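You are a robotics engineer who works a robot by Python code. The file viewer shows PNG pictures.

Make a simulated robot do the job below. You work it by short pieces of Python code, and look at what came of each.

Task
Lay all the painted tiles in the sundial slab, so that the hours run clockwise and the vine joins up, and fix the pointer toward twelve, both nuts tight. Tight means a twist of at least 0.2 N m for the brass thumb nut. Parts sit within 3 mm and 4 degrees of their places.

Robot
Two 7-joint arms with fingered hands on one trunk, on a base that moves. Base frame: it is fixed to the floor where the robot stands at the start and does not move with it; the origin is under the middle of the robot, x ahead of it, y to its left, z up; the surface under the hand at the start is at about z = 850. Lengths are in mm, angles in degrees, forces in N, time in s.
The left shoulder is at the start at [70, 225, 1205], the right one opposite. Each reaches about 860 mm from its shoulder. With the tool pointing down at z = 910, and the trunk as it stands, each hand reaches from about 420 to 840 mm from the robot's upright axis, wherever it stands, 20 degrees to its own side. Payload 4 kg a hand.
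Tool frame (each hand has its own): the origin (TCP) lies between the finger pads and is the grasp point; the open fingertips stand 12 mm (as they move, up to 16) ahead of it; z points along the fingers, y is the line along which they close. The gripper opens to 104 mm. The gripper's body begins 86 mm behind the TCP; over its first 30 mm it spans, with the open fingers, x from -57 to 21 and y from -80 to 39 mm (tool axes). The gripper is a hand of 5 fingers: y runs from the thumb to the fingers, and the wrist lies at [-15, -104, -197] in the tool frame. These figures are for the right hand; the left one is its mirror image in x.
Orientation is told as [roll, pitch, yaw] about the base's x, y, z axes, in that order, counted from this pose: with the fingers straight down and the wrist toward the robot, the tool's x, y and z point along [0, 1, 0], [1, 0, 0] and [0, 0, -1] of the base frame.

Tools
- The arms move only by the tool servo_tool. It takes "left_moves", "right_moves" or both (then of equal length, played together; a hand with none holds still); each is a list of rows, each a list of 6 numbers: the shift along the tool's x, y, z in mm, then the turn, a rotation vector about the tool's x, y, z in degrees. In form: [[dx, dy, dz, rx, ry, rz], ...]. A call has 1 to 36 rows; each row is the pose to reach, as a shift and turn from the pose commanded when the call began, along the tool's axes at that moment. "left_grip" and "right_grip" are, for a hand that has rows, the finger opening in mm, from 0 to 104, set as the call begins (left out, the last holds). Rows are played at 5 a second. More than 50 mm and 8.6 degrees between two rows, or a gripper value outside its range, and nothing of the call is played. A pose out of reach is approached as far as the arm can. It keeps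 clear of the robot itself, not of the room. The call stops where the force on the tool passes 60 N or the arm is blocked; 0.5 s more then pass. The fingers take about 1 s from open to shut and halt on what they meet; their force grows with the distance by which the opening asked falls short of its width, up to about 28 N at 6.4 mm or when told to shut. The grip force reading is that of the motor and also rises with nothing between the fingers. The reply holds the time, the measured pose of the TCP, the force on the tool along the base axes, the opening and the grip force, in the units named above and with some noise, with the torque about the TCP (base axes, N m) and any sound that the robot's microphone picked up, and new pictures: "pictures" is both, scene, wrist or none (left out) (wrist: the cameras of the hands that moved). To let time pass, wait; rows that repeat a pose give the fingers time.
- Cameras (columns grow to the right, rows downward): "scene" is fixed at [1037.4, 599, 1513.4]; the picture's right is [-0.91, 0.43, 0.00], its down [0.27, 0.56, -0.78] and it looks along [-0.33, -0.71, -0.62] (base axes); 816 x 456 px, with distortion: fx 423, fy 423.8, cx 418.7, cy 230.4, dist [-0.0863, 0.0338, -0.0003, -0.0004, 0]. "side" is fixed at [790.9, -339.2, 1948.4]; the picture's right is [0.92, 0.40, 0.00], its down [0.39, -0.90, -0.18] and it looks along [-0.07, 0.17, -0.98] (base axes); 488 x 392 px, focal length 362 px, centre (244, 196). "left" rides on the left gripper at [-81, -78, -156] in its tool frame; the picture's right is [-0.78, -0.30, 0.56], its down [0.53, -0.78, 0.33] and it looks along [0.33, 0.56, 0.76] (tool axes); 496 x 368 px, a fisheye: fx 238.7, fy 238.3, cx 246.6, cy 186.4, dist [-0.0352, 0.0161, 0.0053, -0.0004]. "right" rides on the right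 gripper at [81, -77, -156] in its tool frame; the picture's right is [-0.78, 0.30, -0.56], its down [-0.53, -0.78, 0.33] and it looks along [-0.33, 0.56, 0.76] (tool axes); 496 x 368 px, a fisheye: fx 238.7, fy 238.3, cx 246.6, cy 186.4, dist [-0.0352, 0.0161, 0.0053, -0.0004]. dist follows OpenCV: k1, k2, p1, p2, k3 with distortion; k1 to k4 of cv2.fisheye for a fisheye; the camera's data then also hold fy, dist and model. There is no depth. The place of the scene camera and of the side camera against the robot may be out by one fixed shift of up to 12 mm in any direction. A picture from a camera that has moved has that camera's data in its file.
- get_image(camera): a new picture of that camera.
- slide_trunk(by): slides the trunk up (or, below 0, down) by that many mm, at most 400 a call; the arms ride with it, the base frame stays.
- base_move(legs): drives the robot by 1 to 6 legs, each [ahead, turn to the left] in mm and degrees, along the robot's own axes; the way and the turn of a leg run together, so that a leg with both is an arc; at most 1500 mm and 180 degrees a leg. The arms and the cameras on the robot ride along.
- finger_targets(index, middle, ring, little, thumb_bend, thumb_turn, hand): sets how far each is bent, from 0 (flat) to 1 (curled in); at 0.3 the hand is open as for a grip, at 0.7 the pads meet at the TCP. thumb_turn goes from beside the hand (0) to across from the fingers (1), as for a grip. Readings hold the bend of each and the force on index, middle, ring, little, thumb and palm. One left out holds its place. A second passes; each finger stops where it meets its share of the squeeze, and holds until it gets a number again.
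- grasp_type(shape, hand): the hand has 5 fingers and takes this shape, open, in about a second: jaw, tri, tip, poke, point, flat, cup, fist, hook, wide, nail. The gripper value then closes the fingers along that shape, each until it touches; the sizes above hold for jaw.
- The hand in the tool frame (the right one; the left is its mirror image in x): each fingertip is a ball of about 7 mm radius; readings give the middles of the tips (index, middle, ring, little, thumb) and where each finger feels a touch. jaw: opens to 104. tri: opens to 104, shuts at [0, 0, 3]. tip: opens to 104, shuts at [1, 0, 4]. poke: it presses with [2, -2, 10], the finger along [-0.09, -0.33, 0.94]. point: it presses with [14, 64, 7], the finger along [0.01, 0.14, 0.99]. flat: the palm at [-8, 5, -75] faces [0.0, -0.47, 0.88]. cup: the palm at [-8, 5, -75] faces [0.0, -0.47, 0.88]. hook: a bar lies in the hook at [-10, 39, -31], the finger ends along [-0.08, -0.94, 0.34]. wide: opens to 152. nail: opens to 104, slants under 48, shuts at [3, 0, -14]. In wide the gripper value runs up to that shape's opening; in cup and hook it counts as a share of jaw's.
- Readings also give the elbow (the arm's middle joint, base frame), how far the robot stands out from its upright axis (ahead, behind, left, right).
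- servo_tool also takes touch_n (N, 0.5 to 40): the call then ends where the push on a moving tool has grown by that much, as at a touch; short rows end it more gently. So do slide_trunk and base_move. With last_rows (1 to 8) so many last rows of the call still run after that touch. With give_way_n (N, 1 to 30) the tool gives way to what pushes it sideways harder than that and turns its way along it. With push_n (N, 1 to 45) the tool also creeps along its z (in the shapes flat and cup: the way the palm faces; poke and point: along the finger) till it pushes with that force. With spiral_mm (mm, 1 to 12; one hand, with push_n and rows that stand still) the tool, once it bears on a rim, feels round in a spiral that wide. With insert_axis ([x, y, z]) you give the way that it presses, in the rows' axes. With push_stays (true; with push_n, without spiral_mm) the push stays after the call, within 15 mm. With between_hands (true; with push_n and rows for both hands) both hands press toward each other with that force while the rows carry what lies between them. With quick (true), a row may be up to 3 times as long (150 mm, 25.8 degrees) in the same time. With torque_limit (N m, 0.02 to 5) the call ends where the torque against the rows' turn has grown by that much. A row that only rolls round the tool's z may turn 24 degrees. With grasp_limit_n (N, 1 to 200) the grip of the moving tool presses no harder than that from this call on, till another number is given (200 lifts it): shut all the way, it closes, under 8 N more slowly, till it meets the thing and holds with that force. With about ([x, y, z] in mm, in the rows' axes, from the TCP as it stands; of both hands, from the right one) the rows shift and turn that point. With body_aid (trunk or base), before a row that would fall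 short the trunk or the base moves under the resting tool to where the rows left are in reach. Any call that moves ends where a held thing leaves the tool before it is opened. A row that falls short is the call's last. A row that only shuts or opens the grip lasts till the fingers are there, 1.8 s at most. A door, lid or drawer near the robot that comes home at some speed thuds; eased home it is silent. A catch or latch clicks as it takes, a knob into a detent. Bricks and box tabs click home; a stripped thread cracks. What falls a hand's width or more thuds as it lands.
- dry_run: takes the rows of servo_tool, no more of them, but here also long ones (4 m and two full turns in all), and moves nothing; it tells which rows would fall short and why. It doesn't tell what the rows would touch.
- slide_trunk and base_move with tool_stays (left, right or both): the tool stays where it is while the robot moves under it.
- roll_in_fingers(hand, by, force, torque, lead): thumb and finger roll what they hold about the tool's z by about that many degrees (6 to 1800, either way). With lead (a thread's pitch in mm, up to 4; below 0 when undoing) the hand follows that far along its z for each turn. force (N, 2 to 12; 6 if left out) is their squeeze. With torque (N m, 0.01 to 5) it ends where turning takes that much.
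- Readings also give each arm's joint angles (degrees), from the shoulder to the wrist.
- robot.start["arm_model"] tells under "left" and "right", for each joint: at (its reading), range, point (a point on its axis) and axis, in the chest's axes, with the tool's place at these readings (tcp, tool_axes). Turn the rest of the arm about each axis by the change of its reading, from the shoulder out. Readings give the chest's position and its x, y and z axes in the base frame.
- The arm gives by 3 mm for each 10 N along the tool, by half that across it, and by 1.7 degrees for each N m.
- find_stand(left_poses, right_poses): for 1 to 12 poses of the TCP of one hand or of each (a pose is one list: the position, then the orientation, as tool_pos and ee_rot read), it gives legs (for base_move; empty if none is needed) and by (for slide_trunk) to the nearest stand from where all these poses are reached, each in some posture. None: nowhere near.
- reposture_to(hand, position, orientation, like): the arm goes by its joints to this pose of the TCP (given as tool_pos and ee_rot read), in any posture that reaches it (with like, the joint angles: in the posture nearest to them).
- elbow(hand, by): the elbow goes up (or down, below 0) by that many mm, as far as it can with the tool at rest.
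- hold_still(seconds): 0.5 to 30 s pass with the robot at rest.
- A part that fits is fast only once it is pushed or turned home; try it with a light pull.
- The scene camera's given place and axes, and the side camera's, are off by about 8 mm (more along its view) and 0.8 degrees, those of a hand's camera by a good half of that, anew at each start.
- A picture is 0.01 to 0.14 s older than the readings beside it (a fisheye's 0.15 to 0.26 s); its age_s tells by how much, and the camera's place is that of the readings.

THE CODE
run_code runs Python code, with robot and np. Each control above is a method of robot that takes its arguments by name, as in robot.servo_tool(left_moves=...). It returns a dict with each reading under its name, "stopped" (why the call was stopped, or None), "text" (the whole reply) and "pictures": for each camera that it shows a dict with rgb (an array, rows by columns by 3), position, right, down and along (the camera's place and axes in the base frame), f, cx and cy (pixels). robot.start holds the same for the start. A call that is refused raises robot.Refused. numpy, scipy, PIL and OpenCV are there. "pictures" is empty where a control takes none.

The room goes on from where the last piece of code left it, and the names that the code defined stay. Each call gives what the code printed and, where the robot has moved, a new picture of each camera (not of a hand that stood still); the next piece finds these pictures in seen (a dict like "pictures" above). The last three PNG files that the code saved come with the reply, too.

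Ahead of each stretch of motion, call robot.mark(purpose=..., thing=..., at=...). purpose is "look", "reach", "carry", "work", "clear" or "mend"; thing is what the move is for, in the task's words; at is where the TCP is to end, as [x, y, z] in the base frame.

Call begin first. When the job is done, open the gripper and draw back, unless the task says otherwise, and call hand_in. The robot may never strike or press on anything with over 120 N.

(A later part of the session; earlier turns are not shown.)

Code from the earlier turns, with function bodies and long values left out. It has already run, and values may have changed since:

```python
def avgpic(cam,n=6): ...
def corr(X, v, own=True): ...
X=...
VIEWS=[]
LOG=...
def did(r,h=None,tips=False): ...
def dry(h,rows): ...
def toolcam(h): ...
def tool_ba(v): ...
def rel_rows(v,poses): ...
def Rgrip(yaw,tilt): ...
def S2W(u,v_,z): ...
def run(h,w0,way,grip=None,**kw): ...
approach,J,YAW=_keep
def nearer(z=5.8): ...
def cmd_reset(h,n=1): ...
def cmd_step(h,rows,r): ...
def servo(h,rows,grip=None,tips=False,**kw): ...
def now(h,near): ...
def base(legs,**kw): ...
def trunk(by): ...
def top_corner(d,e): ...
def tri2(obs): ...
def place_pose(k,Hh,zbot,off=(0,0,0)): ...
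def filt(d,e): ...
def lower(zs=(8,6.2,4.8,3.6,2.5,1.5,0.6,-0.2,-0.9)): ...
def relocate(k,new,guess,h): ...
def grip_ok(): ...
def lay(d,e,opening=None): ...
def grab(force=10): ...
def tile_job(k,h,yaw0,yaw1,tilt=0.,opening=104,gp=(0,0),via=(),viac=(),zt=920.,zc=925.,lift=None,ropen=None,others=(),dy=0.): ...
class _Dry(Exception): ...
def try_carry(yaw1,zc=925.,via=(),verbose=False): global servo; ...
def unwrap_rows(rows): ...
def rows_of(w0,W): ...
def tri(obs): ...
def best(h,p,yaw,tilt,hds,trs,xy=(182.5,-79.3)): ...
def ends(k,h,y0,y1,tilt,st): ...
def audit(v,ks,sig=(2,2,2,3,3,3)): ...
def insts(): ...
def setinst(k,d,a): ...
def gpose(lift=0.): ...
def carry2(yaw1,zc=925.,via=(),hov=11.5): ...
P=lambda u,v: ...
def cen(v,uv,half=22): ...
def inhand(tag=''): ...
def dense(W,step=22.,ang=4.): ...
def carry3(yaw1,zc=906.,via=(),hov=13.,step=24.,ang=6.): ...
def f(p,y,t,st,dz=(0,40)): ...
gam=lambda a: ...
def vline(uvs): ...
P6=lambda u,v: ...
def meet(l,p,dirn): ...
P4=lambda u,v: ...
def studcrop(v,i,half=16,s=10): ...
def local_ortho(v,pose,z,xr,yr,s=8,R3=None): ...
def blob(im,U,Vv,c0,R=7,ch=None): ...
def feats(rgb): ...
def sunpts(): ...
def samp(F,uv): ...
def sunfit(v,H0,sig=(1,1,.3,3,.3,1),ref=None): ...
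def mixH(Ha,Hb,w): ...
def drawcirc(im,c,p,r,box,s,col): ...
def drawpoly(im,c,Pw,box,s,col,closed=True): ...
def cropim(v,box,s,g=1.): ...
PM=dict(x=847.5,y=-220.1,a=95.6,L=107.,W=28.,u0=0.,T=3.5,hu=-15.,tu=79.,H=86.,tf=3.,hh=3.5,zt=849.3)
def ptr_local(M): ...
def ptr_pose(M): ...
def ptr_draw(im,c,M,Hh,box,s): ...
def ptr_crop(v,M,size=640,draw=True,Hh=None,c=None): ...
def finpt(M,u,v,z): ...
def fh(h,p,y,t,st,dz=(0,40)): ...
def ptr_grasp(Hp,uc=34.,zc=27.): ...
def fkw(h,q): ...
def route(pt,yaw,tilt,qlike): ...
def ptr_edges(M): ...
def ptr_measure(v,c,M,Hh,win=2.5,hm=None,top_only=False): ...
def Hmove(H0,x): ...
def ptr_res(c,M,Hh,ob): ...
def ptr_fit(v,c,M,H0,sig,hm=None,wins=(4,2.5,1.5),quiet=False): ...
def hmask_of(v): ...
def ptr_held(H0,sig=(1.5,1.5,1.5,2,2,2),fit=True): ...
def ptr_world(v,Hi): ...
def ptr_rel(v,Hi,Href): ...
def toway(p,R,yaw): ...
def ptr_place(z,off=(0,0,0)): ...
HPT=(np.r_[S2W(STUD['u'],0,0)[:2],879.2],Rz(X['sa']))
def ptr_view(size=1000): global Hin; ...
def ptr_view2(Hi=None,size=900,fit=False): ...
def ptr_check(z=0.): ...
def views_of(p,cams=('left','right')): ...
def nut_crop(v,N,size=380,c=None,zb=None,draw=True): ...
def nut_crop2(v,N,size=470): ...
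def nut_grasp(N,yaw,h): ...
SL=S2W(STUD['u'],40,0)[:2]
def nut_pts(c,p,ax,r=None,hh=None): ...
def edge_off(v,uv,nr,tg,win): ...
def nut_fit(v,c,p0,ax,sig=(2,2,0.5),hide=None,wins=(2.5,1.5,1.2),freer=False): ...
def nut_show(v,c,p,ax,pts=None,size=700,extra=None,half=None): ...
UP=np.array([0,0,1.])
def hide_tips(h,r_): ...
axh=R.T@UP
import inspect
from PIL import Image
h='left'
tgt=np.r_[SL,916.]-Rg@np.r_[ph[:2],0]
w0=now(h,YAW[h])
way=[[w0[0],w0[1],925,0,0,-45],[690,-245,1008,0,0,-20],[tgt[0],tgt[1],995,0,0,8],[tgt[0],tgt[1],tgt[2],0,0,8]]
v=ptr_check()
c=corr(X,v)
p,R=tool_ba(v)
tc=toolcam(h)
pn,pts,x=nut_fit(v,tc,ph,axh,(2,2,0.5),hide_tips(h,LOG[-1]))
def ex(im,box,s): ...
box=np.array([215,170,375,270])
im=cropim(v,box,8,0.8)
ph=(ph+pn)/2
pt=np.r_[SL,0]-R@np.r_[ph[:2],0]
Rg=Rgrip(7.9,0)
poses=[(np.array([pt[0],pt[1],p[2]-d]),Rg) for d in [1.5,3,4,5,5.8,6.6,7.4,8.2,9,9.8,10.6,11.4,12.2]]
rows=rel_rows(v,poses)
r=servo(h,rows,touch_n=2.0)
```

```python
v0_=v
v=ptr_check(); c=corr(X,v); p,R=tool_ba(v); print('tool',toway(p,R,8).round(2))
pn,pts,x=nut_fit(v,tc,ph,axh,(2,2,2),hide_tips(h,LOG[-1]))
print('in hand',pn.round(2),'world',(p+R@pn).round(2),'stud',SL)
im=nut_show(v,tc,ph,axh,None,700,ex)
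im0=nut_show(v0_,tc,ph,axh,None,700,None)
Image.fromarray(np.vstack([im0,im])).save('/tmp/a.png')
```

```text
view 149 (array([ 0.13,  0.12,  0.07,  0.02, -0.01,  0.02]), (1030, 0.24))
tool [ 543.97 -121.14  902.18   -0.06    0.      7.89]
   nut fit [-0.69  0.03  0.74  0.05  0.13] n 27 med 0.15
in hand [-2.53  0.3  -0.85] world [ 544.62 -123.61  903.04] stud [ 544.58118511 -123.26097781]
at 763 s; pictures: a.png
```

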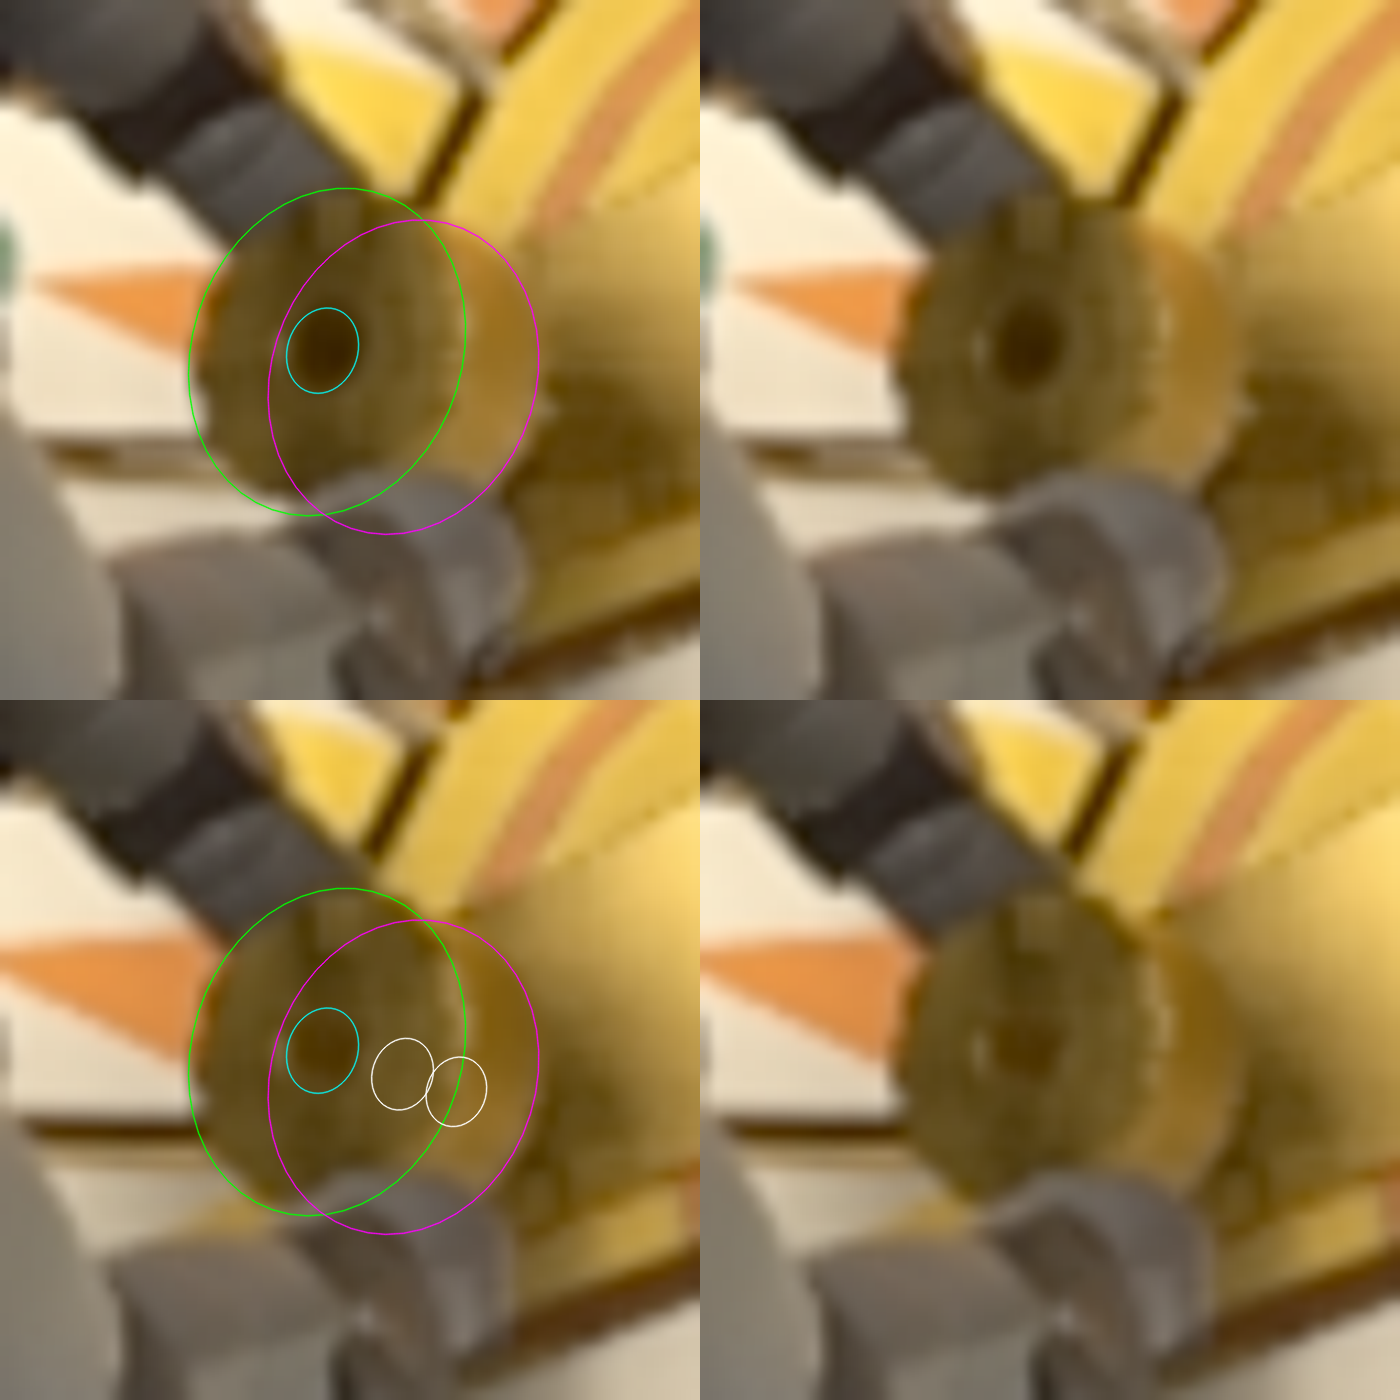

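```python
robot.mark(purpose='work',thing='brass thumb nut 1',at=[544.4,-121.5,901])
rows=[[0,0,0,0,0,a] for a in [0,0,1,3,6,9,12,15,17,18,18,18]]
r=servo(h,rows,push_n=3.0,about=[-1.5,0.2,0])
print(r['text'].split('right_tool_pos')[0]); print(r['text'].split('right_elbow')[1])
YAW[h]=-10
```

```text
t=766.1 left pos [544.8, -121.2, 901.9] rot [0.0, -0.3, -9.7] F [-0.8, -1.7, 1.7] gap 16.4 ff [9.8, 0.1, 0.0, 0.0, 10.4, 0.1] | stopped: None
t: 766.1
left_tool_pos: [544.8, -121.2, 901.9]
left_ee_rot: [0.0, -0.3, -9.7]
left_ft_force: [-0.8, -1.7, 1.7]
left_mean force: [-0.43, -0.54, 2.32]
left_moment: [-0.02, 0.02, -0.02]
left_finger_gap: 16.4
left_grip_force: 10.5
left_shape: tip
left_bend: [0.62, 1.0, 1.0, 1.0, 0.63, 1.0]
left_finger forces: [9.8, 0.1, 0.0, 0.0, 10.4, 0.1]
left_fingertips: [[-0.1, 16.6, 3.9], [8.9, -2.5, -58.6], [24.5, -4.1, -65.8], [36.9, -5.7, -71.3], [0.1, -16.0, 3.5]]
left_touch: [[-0.2, 10.9, 3.6], -, -, -, [0.0, -11.6, 2.9]]
left_joint angles: [79.0, 20.5, -126.2, 125.2, 33.6, -95.9, 145.5]
left_elbow: [679.4, 60.3, 1239.0]

: [-103.5, -456.5, 1349.0]
left joints allow a turn about the tool's z of: [100.0, -40.0]
trunk travel left (down, up): [-806.0, 134.0]
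robot x, y, heading: [183.5, 13.1, -35.8]
stands out: [495.0, 270.0, 398.0, 621.0]
chest position: [184.2, 14.7, 1309.8]
chest axes: [[0.8119, -0.5838, -0.0001], [0.5838, 0.8119, 0.0004], [-0.0002, -0.0004, 1.0]]
stops so far: 2
at 766 s; pictures: scene, left, side
```

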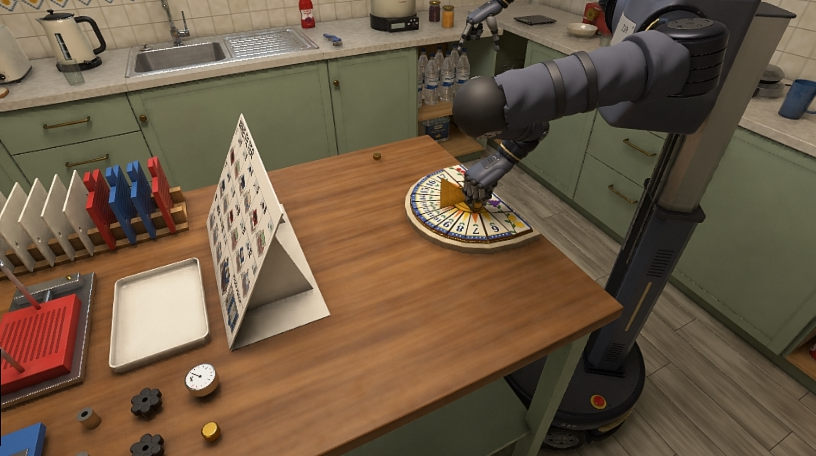

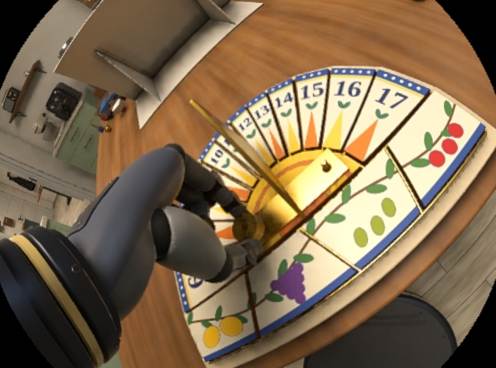

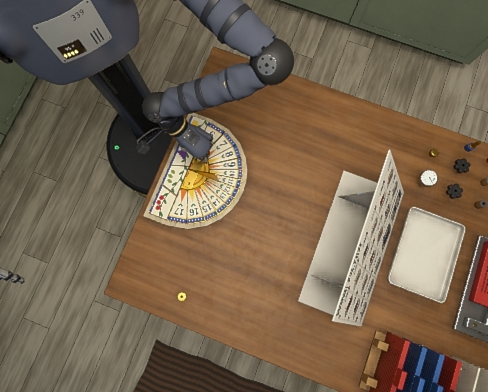

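```python
v1_=v
def nutlook(save='/tmp/a.png',p0=None,sig=(2,2,2),prev=None):
    v=ptr_check(); c=corr(X,v); p,R=tool_ba(v); tc=toolcam(h); print('tool',toway(p,R,YAW[h]).round(2))
    S_=np.array(S2W(19.8,40 if h=='left' else -40,892.))[:2]
    p0_=ph if p0 is None else R.T@(np.r_[S_,p0]-p)
    pn,pts,x=nut_fit(v,tc,p0_,R.T@UP,sig,hide_tips(h,LOG[-1]))
    print('in hand',pn.round(2),'world',(p+R@pn).round(2),'stud',S_.round(2))
    def ex(im,box,s):
        drawcirc(im,c,(S_[0],S_[1],892.),2.8,box,s,(255,255,255)); drawcirc(im,c,(S_[0],S_[1],884.2),2.8,box,s,(255,255,255))
    im=nut_show(v,tc,pn,R.T@UP,pts,700,ex)
    Image.fromarray(im).save(save); return v,p,R,pn
v,p,R,pn=nutlook()
```

```text
view 150 (array([ 0.29,  0.36,  0.49, -0.02,  0.01, -0.02]), (943, 0.27))
tool [ 544.81 -120.71  901.41   -0.02   -0.28   -9.77]
   nut fit [-0.73 -0.16  0.75  0.05  0.09] n 33 med 0.16
in hand [-2.58  0.49 -0.87] world [ 544.86 -123.34  902.28] stud [ 544.58 -123.26]
at 769 s; pictures: a.png
```

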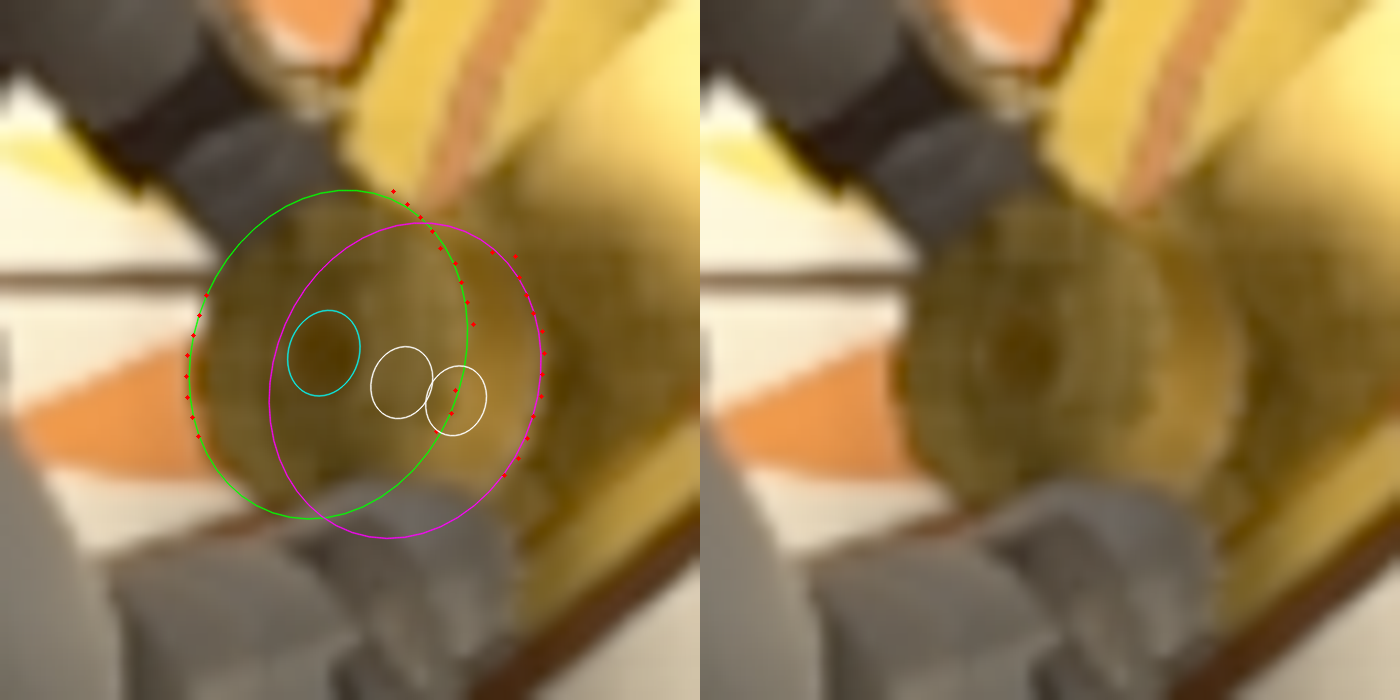

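```python
robot.mark(purpose='work',thing='brass thumb nut 1',at=[544.8,-121.2,901])
r=did(robot.roll_in_fingers(hand='left',by=360,force=6,torque=0.1,lead=0.5),h); cmd_reset(h)
def brief(r,h):
    for l in r['text'].split('\n'):
        if not l.startswith(('right' if h=='left' else 'left','chest','trunk','stands','robot x')): print(l)
brief(r,h)
v,p,R,pn=nutlook(p0=901.5)
```

```text
t=791.3 left pos [545.5, -120.5, 901.0] rot [0.0, -0.3, -9.7] F [1.1, 0.2, 0.4] gap 25.9 ff [0.0, 0.0, 0.0, 0.0, 0.1, 0.0] | stopped: None
t: 791.3
left_tool_pos: [545.5, -120.5, 901.0]
left_ee_rot: [0.0, -0.3, -9.7]
left_ft_force: [1.1, 0.2, 0.4]
left_moment: [0.0, 0.0, -0.02]
left_finger_gap: 25.9
left_grip_force: 0.0
left_shape: tip
left_bend: [0.6, 0.96, 0.97, 0.99, 0.6, 1.0]
left_finger forces: [0.0, 0.0, 0.0, 0.0, 0.1, 0.0]
left_fingertips: [[-1.1, 19.5, 3.4], [8.1, -1.9, -51.7], [25.0, -6.9, -58.3], [37.1, -6.5, -65.6], [1.3, -20.3, 2.8]]
left_joint angles: [78.9, 20.4, -126.2, 125.1, 33.6, -95.8, 145.5]
left_elbow: [681.0, 59.4, 1238.0]
stops so far: 2
fingers rolled: 362.0
strokes: 11
view 151 (array([ 0.01, -0.29,  0.11, -0.14,  0.15,  0.04]), (930, 0.29))
tool [ 544.68 -120.66  900.57   -0.04   -0.21   -9.82]
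   nut fit [-0.38  0.11  0.41  0.03  0.09] n 43 med 0.14
in hand [-2.96  0.24 -1.34] world [ 544.41 -123.61  901.91] stud [ 544.58 -123.26]
at 792 s; pictures: scene, left, side, a.png
```

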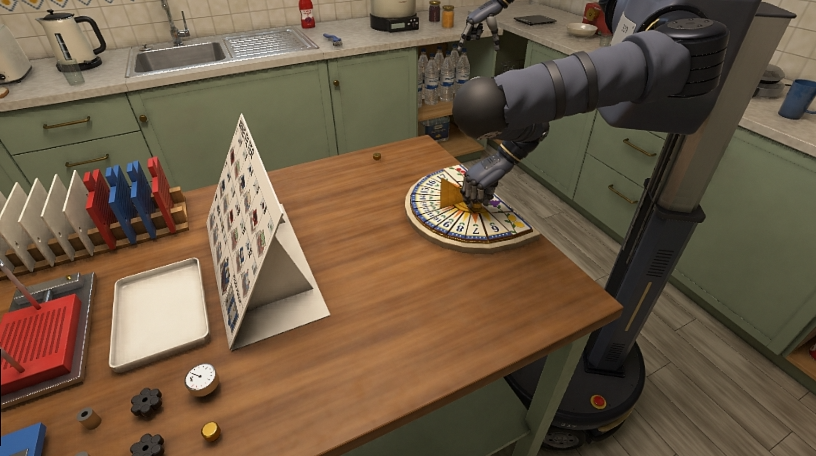

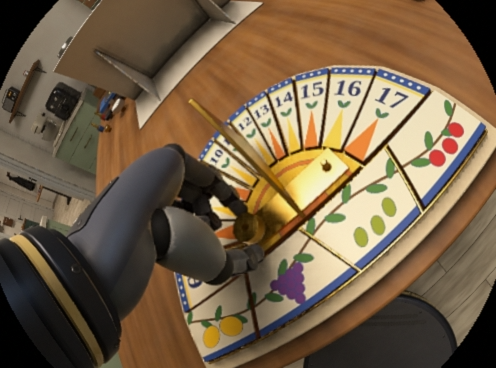

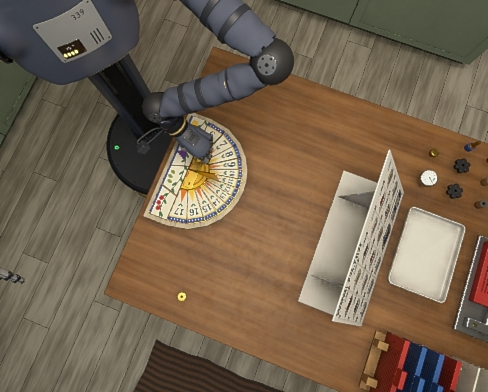

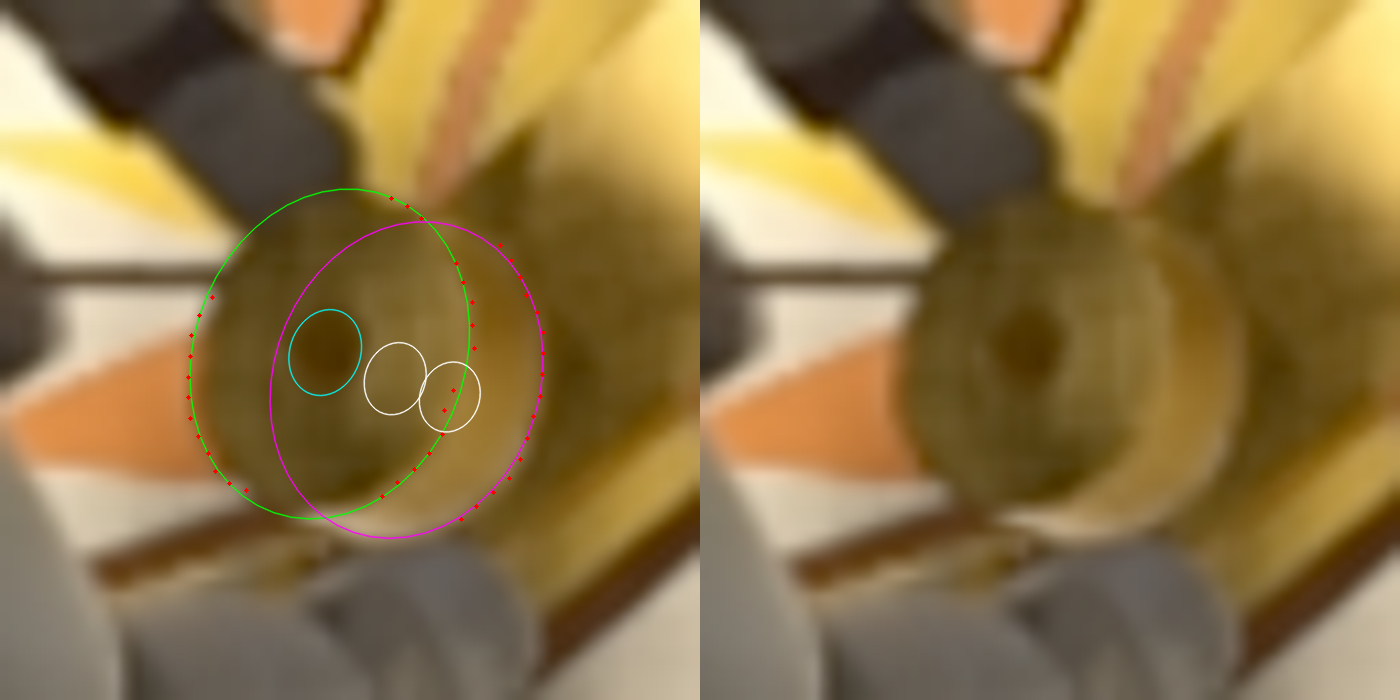

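```python
def nutz(v,z0=901.5,side=None,rd=None):
    c=corr(X,v); hh=v['cam']; S_=np.array(S2W(19.8,40 if (side or hh)=='left' else -40,892.))[:2]
    pn,pts,x=nut_fit(v,c,np.r_[S_,z0],UP,(0.05,0.05,3),hide_tips(hh,rd or v['read']))
    return pn[2]
for vv in VIEWS[-3:] if isinstance(VIEWS,list) else [VIEWS[k] for k in (149,150,151)]:
    print(vv['id'],round(nutz(vv),2))
```

```text
nut fit [ 0.01 -0.01  1.03  0.09  0.11] n 26 med 0.19
149 902.53
   nut fit [ 0.   -0.01  0.93  0.08  0.04] n 32 med 0.11
150 902.43
   nut fit [ 0.01 -0.01 -0.06  0.06  0.12] n 45 med 0.20
151 901.44
at 792 s; pictures: none, as the robot has not moved
```

```python
robot.mark(purpose='work',thing='brass thumb nut 1',at=[545.3,-120.6,900.5])
r=did(robot.roll_in_fingers(hand='left',by=960,force=6,torque=0.1,lead=0.2),h); cmd_reset(h)
brief(r,h)
v,p,R,pn=nutlook(p0=899.5); print(nutz(v,899.5))
```

```text
t=842.3 left pos [545.0, -121.0, 900.2] rot [0.0, -0.3, -9.7] F [-0.4, -0.6, 0.0] gap 24.8 ff [0.0, 0.0, 0.1, 0.1, 0.0, 0.0] | stopped: None
t: 842.3
left_tool_pos: [545.0, -121.0, 900.2]
left_ee_rot: [0.0, -0.3, -9.7]
left_ft_force: [-0.4, -0.6, 0.0]
left_mean force: [-0.38, 1.28, 0.21]
left_moment: [0.01, -0.01, 0.05]
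left_finger_gap: 24.8
left_grip_force: 0.1
left_shape: tip
left_bend: [0.59, 0.95, 0.98, 0.99, 0.61, 1.0]
left_finger forces: [0.0, 0.0, 0.1, 0.1, 0.0, 0.0]
left_fingertips: [[-0.1, 21.3, 3.6], [8.8, -2.7, -50.2], [25.0, -6.9, -58.3], [36.2, -7.2, -66.5], [1.7, -19.9, 2.8]]
left_joint angles: [78.8, 20.4, -126.2, 125.0, 33.5, -95.8, 145.6]
left_elbow: [677.2, 59.9, 1235.3]
stops so far: 2
fingers rolled: 961.0
strokes: 24
view 152 (array([-0.  ,  0.55,  0.2 ,  0.09,  0.1 , -0.01]), (954, 0.28))
tool [ 544.55 -120.61  899.81   -0.04   -0.22   -9.82]
   nut fit [-0.48  0.28 -0.19 -0.    0.08] n 45 med 0.14
in hand [-3.08  0.21  0.5 ] world [ 544.23 -123.68  899.31] stud [ 544.58 -123.26]
   nut fit [ 0.01 -0.01 -0.91  0.04  0.11] n 46 med 0.16
898.5853491064737
at 843 s; pictures: scene, side, a.png
```

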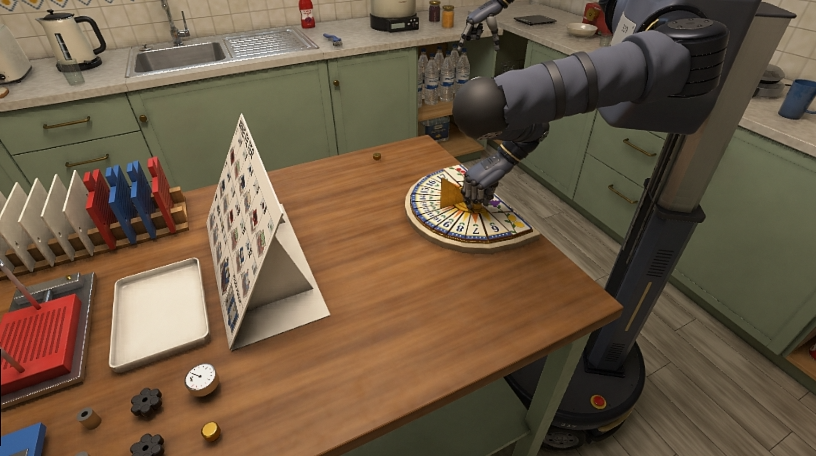

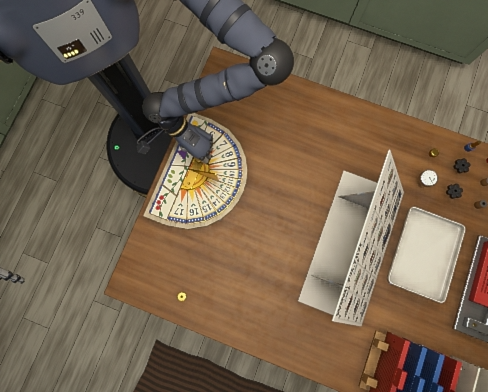

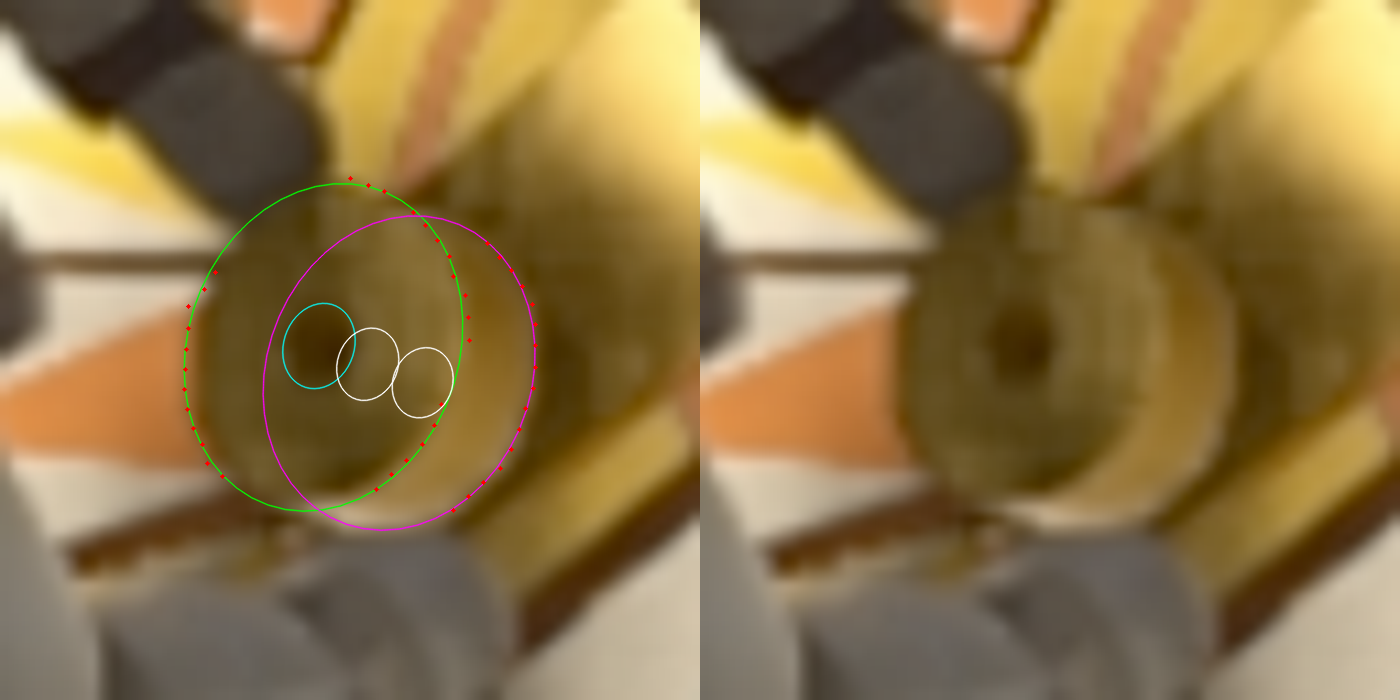

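```python
robot.mark(purpose='work',thing='brass thumb nut 1',at=[545.0,-121.0,899])
r=did(robot.roll_in_fingers(hand='left',by=1080,force=6,torque=0.1,lead=0.5),h); cmd_reset(h)
brief(r,h)
v,p,R,pn=nutlook(p0=896.5); print(nutz(v,896.5))
```

```text
t=900.0 left pos [528.2, -125.0, 902.7] rot [1.1, -0.8, -65.2] F [-0.9, 0.8, -0.8] gap 0.0 ff [0.1, 0.0, 0.0, 0.1, 0.1, 0.0] | stopped: the grip shut on nothing
t: 900.0
left_tool_pos: [528.2, -125.0, 902.7]
left_ee_rot: [1.1, -0.8, -65.2]
left_ft_force: [-0.9, 0.8, -0.8]
left_mean force: [-1.45, -0.49, 0.4]
left_moment: [0.01, 0.02, 0.02]
left_finger_gap: 0.0
left_grip_force: 9.7
left_shape: tip
left_bend: [0.71, 0.95, 0.97, 0.98, 0.7, 1.0]
left_finger forces: [0.1, 0.0, 0.0, 0.1, 0.1, 0.0]
left_fingertips: [[-3.7, 2.3, 3.5], [7.8, -3.4, -49.5], [25.1, -6.7, -58.0], [35.2, -8.1, -64.3], [-0.4, -3.7, 1.3]]
left_joint angles: [70.6, 42.5, -119.6, 130.8, 8.2, -63.3, 86.7]
left_elbow: [685.7, 189.4, 1216.2]
stops so far: 2
fingers rolled: 402.0
strokes: 10
stopped: the grip shut on nothing
view 153 (array([ 0.7 ,  0.46,  0.59,  0.04, -0.05,  0.06]), (705, 0.2))
tool [ 527.95 -124.69  901.82    1.14   -0.94  -65.29]
numpy/_core/fromnumeric.py:3860: RuntimeWarning: Mean of empty slice.
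  return _methods._mean(a, axis=axis, dtype=dtype,
numpy/_core/_methods.py:144: RuntimeWarning: invalid value encountered in scalar divide
  ret = ret.dtype.type(ret / rcount)
   nut fit [0. 0. 0. 0. 0.] n 0 med nan
in hand [15.6   5.56  5.73] world [ 544.58 -123.26  896.5 ] stud [ 544.58 -123.26]
   nut fit [-0.    0.   -1.36  0.02  0.01] n 1 med 0.83
895.1408563870318
at 901 s; pictures: scene, left, side, a.png
```

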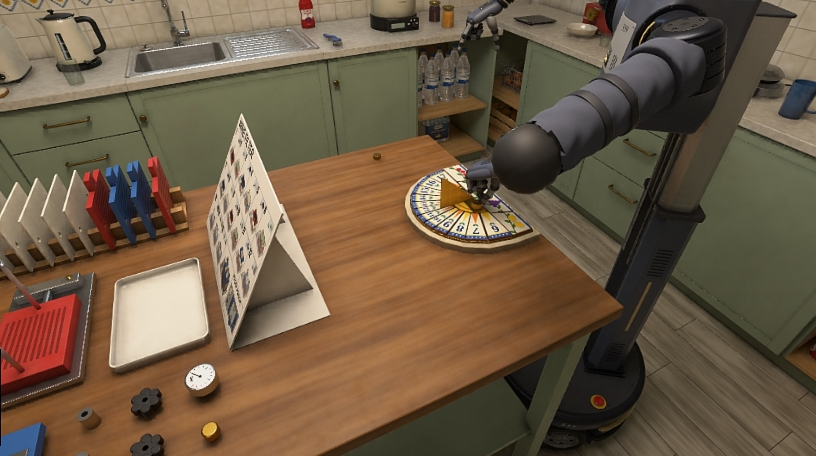

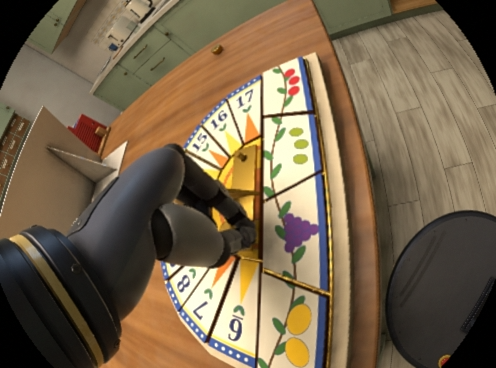

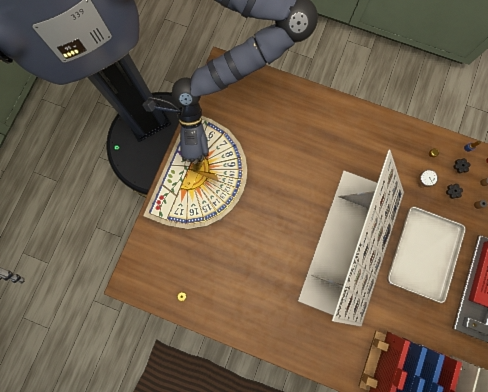

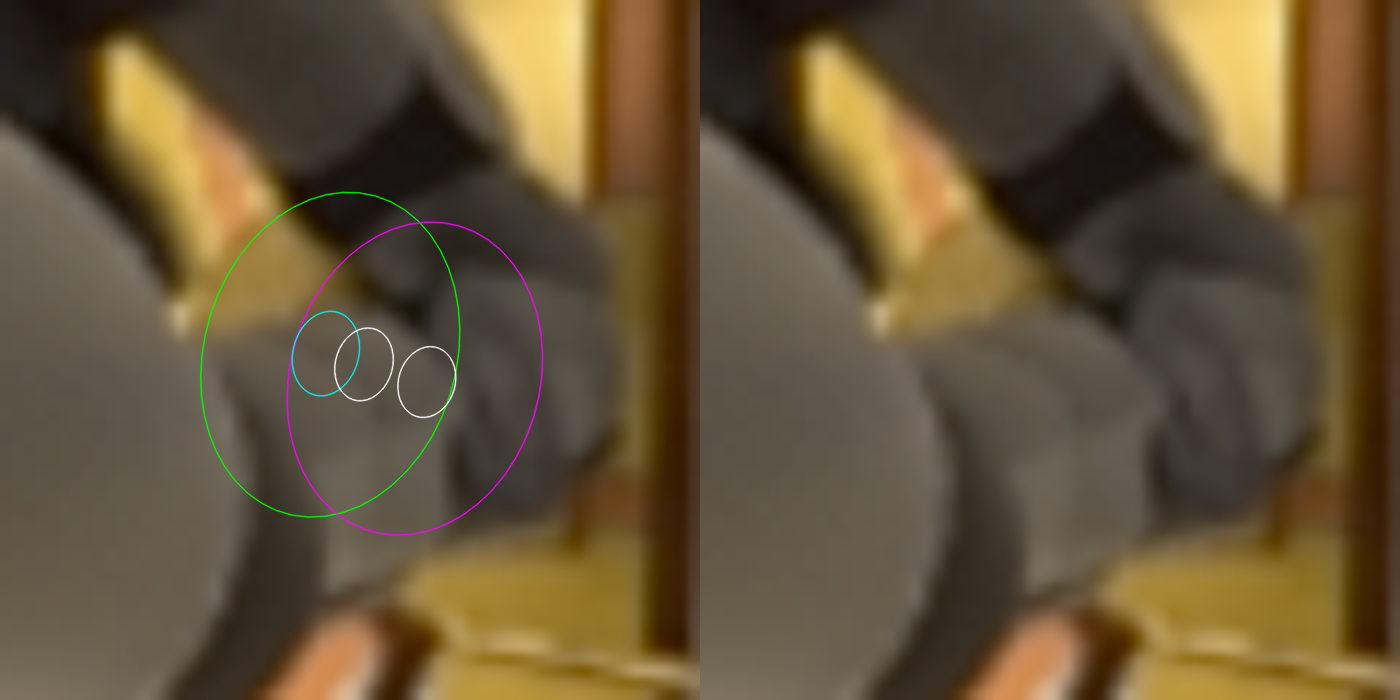

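```python
print(r['text'])
print({k:r[k] for k in r if k not in('text','pictures') and not k.startswith(('left','right'))})
YAW[h]=-65
box=np.array([150,110,340,330]); im=cropim(v,box,5,0.7); c=corr(X,v)
pl,f1,f2,ho=ptr_local(PM)
raw=im.copy()
for V_ in (pl,f1,f2): drawpoly(im,c,V_@HPT[1].T+HPT[0],box,5,(0,255,0))
for vv in (40,-40):
    q=S2W(19.8,vv,892.); drawcirc(im,c,(q[0],q[1],892.),2.8,box,5,(255,255,255))
drawcirc(im,c,(SL[0],SL[1],897.5),12.3,box,5,(255,0,255))
Image.fromarray(np.hstack([im,raw])).save('/tmp/a.png')
a=avgpic('scene',6) if True else None
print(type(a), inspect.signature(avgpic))
```

```text
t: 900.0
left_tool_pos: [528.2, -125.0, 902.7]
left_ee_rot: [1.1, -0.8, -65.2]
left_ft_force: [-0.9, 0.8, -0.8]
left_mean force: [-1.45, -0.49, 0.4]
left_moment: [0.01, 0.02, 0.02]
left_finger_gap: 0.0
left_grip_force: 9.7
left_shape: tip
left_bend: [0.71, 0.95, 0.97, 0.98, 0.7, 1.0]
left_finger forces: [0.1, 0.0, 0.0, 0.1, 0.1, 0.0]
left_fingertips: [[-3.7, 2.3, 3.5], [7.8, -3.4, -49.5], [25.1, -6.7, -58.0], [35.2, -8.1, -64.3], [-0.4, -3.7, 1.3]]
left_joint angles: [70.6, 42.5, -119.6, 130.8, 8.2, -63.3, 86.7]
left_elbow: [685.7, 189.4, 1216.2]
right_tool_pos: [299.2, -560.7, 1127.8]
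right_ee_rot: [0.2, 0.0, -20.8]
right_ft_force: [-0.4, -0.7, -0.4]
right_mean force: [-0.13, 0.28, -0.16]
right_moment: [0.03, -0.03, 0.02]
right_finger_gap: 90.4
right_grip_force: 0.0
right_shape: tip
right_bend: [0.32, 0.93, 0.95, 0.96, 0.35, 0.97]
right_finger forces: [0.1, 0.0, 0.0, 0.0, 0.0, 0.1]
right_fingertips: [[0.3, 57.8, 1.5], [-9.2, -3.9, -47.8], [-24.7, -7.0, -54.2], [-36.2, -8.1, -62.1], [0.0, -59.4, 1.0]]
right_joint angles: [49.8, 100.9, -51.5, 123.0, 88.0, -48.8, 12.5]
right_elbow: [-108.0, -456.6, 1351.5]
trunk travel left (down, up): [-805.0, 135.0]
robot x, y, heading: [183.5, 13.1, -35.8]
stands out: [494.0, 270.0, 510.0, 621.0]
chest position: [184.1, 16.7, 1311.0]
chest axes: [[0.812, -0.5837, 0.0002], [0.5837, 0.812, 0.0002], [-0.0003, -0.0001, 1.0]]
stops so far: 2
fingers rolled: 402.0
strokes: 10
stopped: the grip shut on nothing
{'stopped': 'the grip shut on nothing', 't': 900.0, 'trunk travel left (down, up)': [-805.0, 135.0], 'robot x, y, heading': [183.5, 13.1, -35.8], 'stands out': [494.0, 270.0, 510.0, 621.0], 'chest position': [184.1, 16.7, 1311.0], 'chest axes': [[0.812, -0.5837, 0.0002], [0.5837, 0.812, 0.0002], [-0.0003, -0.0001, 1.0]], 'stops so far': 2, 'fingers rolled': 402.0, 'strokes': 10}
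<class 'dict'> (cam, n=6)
at 904 s; pictures: a.png
```

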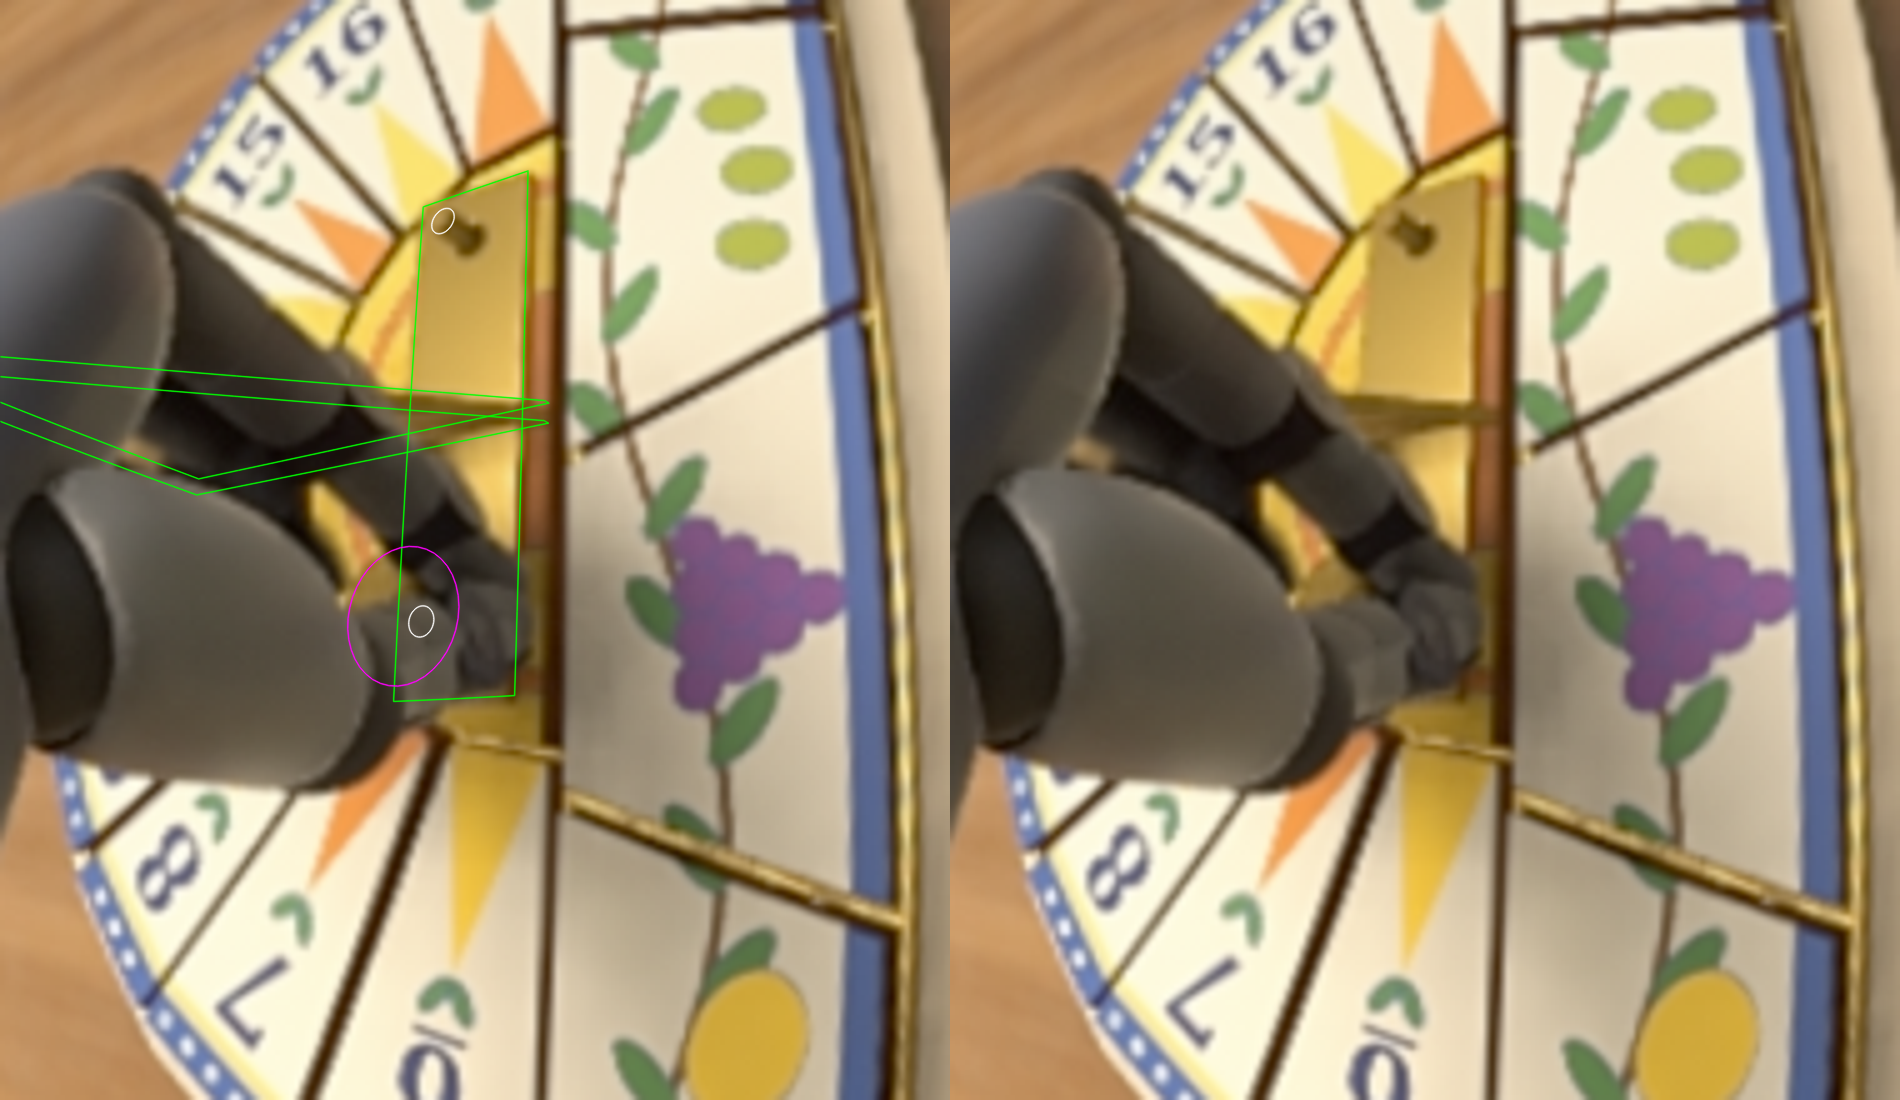

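```python
cmd_reset(h); w0=now(h,-65); print(w0)
robot.mark(purpose='mend',thing='brass thumb nut 1',at=[544.7,-122.8,916])
way=[[w0[0]-1,w0[1],914,0,0,-58],[536,-123,919,0,0,-20],[544.7,-122.8,916,0,0,12]]
W=dense([w0]+way,step=6,ang=7.0); rows=rows_of(w0,W); print(len(rows)); print(dry(h,rows))
r=servo(h,rows,grip=36,touch_n=6); YAW[h]=12
brief(r,h)
v,p,R,pn=nutlook(p0=897.); print(nutz(v,897.))
```

```text
[ 528.2 -125.   902.7    1.1   -0.8  -65.2]
15
{'stopped': None, 'text': 'every row is in reach\nleft fingertips at the last pose, as now bent (base frame): [[549.0, -124.0, 913.0], [541.0, -115.0, 973.0], [535.0, -99.0, 980.0], [532.0, -87.0, 985.0], [540.0, -124.0, 914.0]]', 'every row is in reach': '', 'left fingertips at the last pose, as now bent (base frame)': [[549.0, -124.0, 913.0], [541.0, -115.0, 973.0], [535.0, -99.0, 980.0], [532.0, -87.0, 985.0], [540.0, -124.0, 914.0]], 'pictures': {}}
t=907.5 left pos [546.3, -122.3, 916.1] rot [-0.2, 0.1, 11.7] F [0.4, 0.4, 0.0] gap 37.4 ff [0.0, 0.0, 0.0, 0.1, 0.0, 0.1] | stopped: None
t: 907.5
left_tool_pos: [546.3, -122.3, 916.1]
left_ee_rot: [-0.2, 0.1, 11.7]
left_ft_force: [0.4, 0.4, 0.0]
left_moment: [0.01, -0.04, 0.04]
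left_finger_gap: 37.4
left_grip_force: 0.1
left_shape: tip
left_bend: [0.56, 0.93, 0.95, 0.96, 0.56, 1.0]
left_finger forces: [0.0, 0.0, 0.0, 0.1, 0.0, 0.1]
left_fingertips: [[-0.3, 24.9, 4.4], [8.0, -4.1, -48.9], [25.0, -5.9, -55.1], [35.9, -8.7, -62.3], [0.1, -25.8, 3.0]]
left_joint angles: [62.4, 23.0, -103.8, 120.5, 36.0, -115.0, 147.1]
left_elbow: [657.7, 88.9, 1162.0]
left joints allow a turn about the tool's z of: [120.0, -20.0]
stops so far: 2
view 154 (array([ 0.47,  0.88, -0.33,  0.14,  0.06, -0.02]), (979, 0.25))
tool [ 545.41 -122.67  915.16   -0.23   -0.02   11.72]
   nut fit [-0.03 -0.04  1.59  0.11  0.06] n 58 med 0.13
in hand [-0.37 -0.91 16.57] world [ 544.62 -123.28  898.59] stud [ 544.58 -123.26]
   nut fit [ 0.01 -0.01  1.66  0.1   0.06] n 55 med 0.14
898.6601337241999
at 908 s; pictures: scene, left, side, a.png
```

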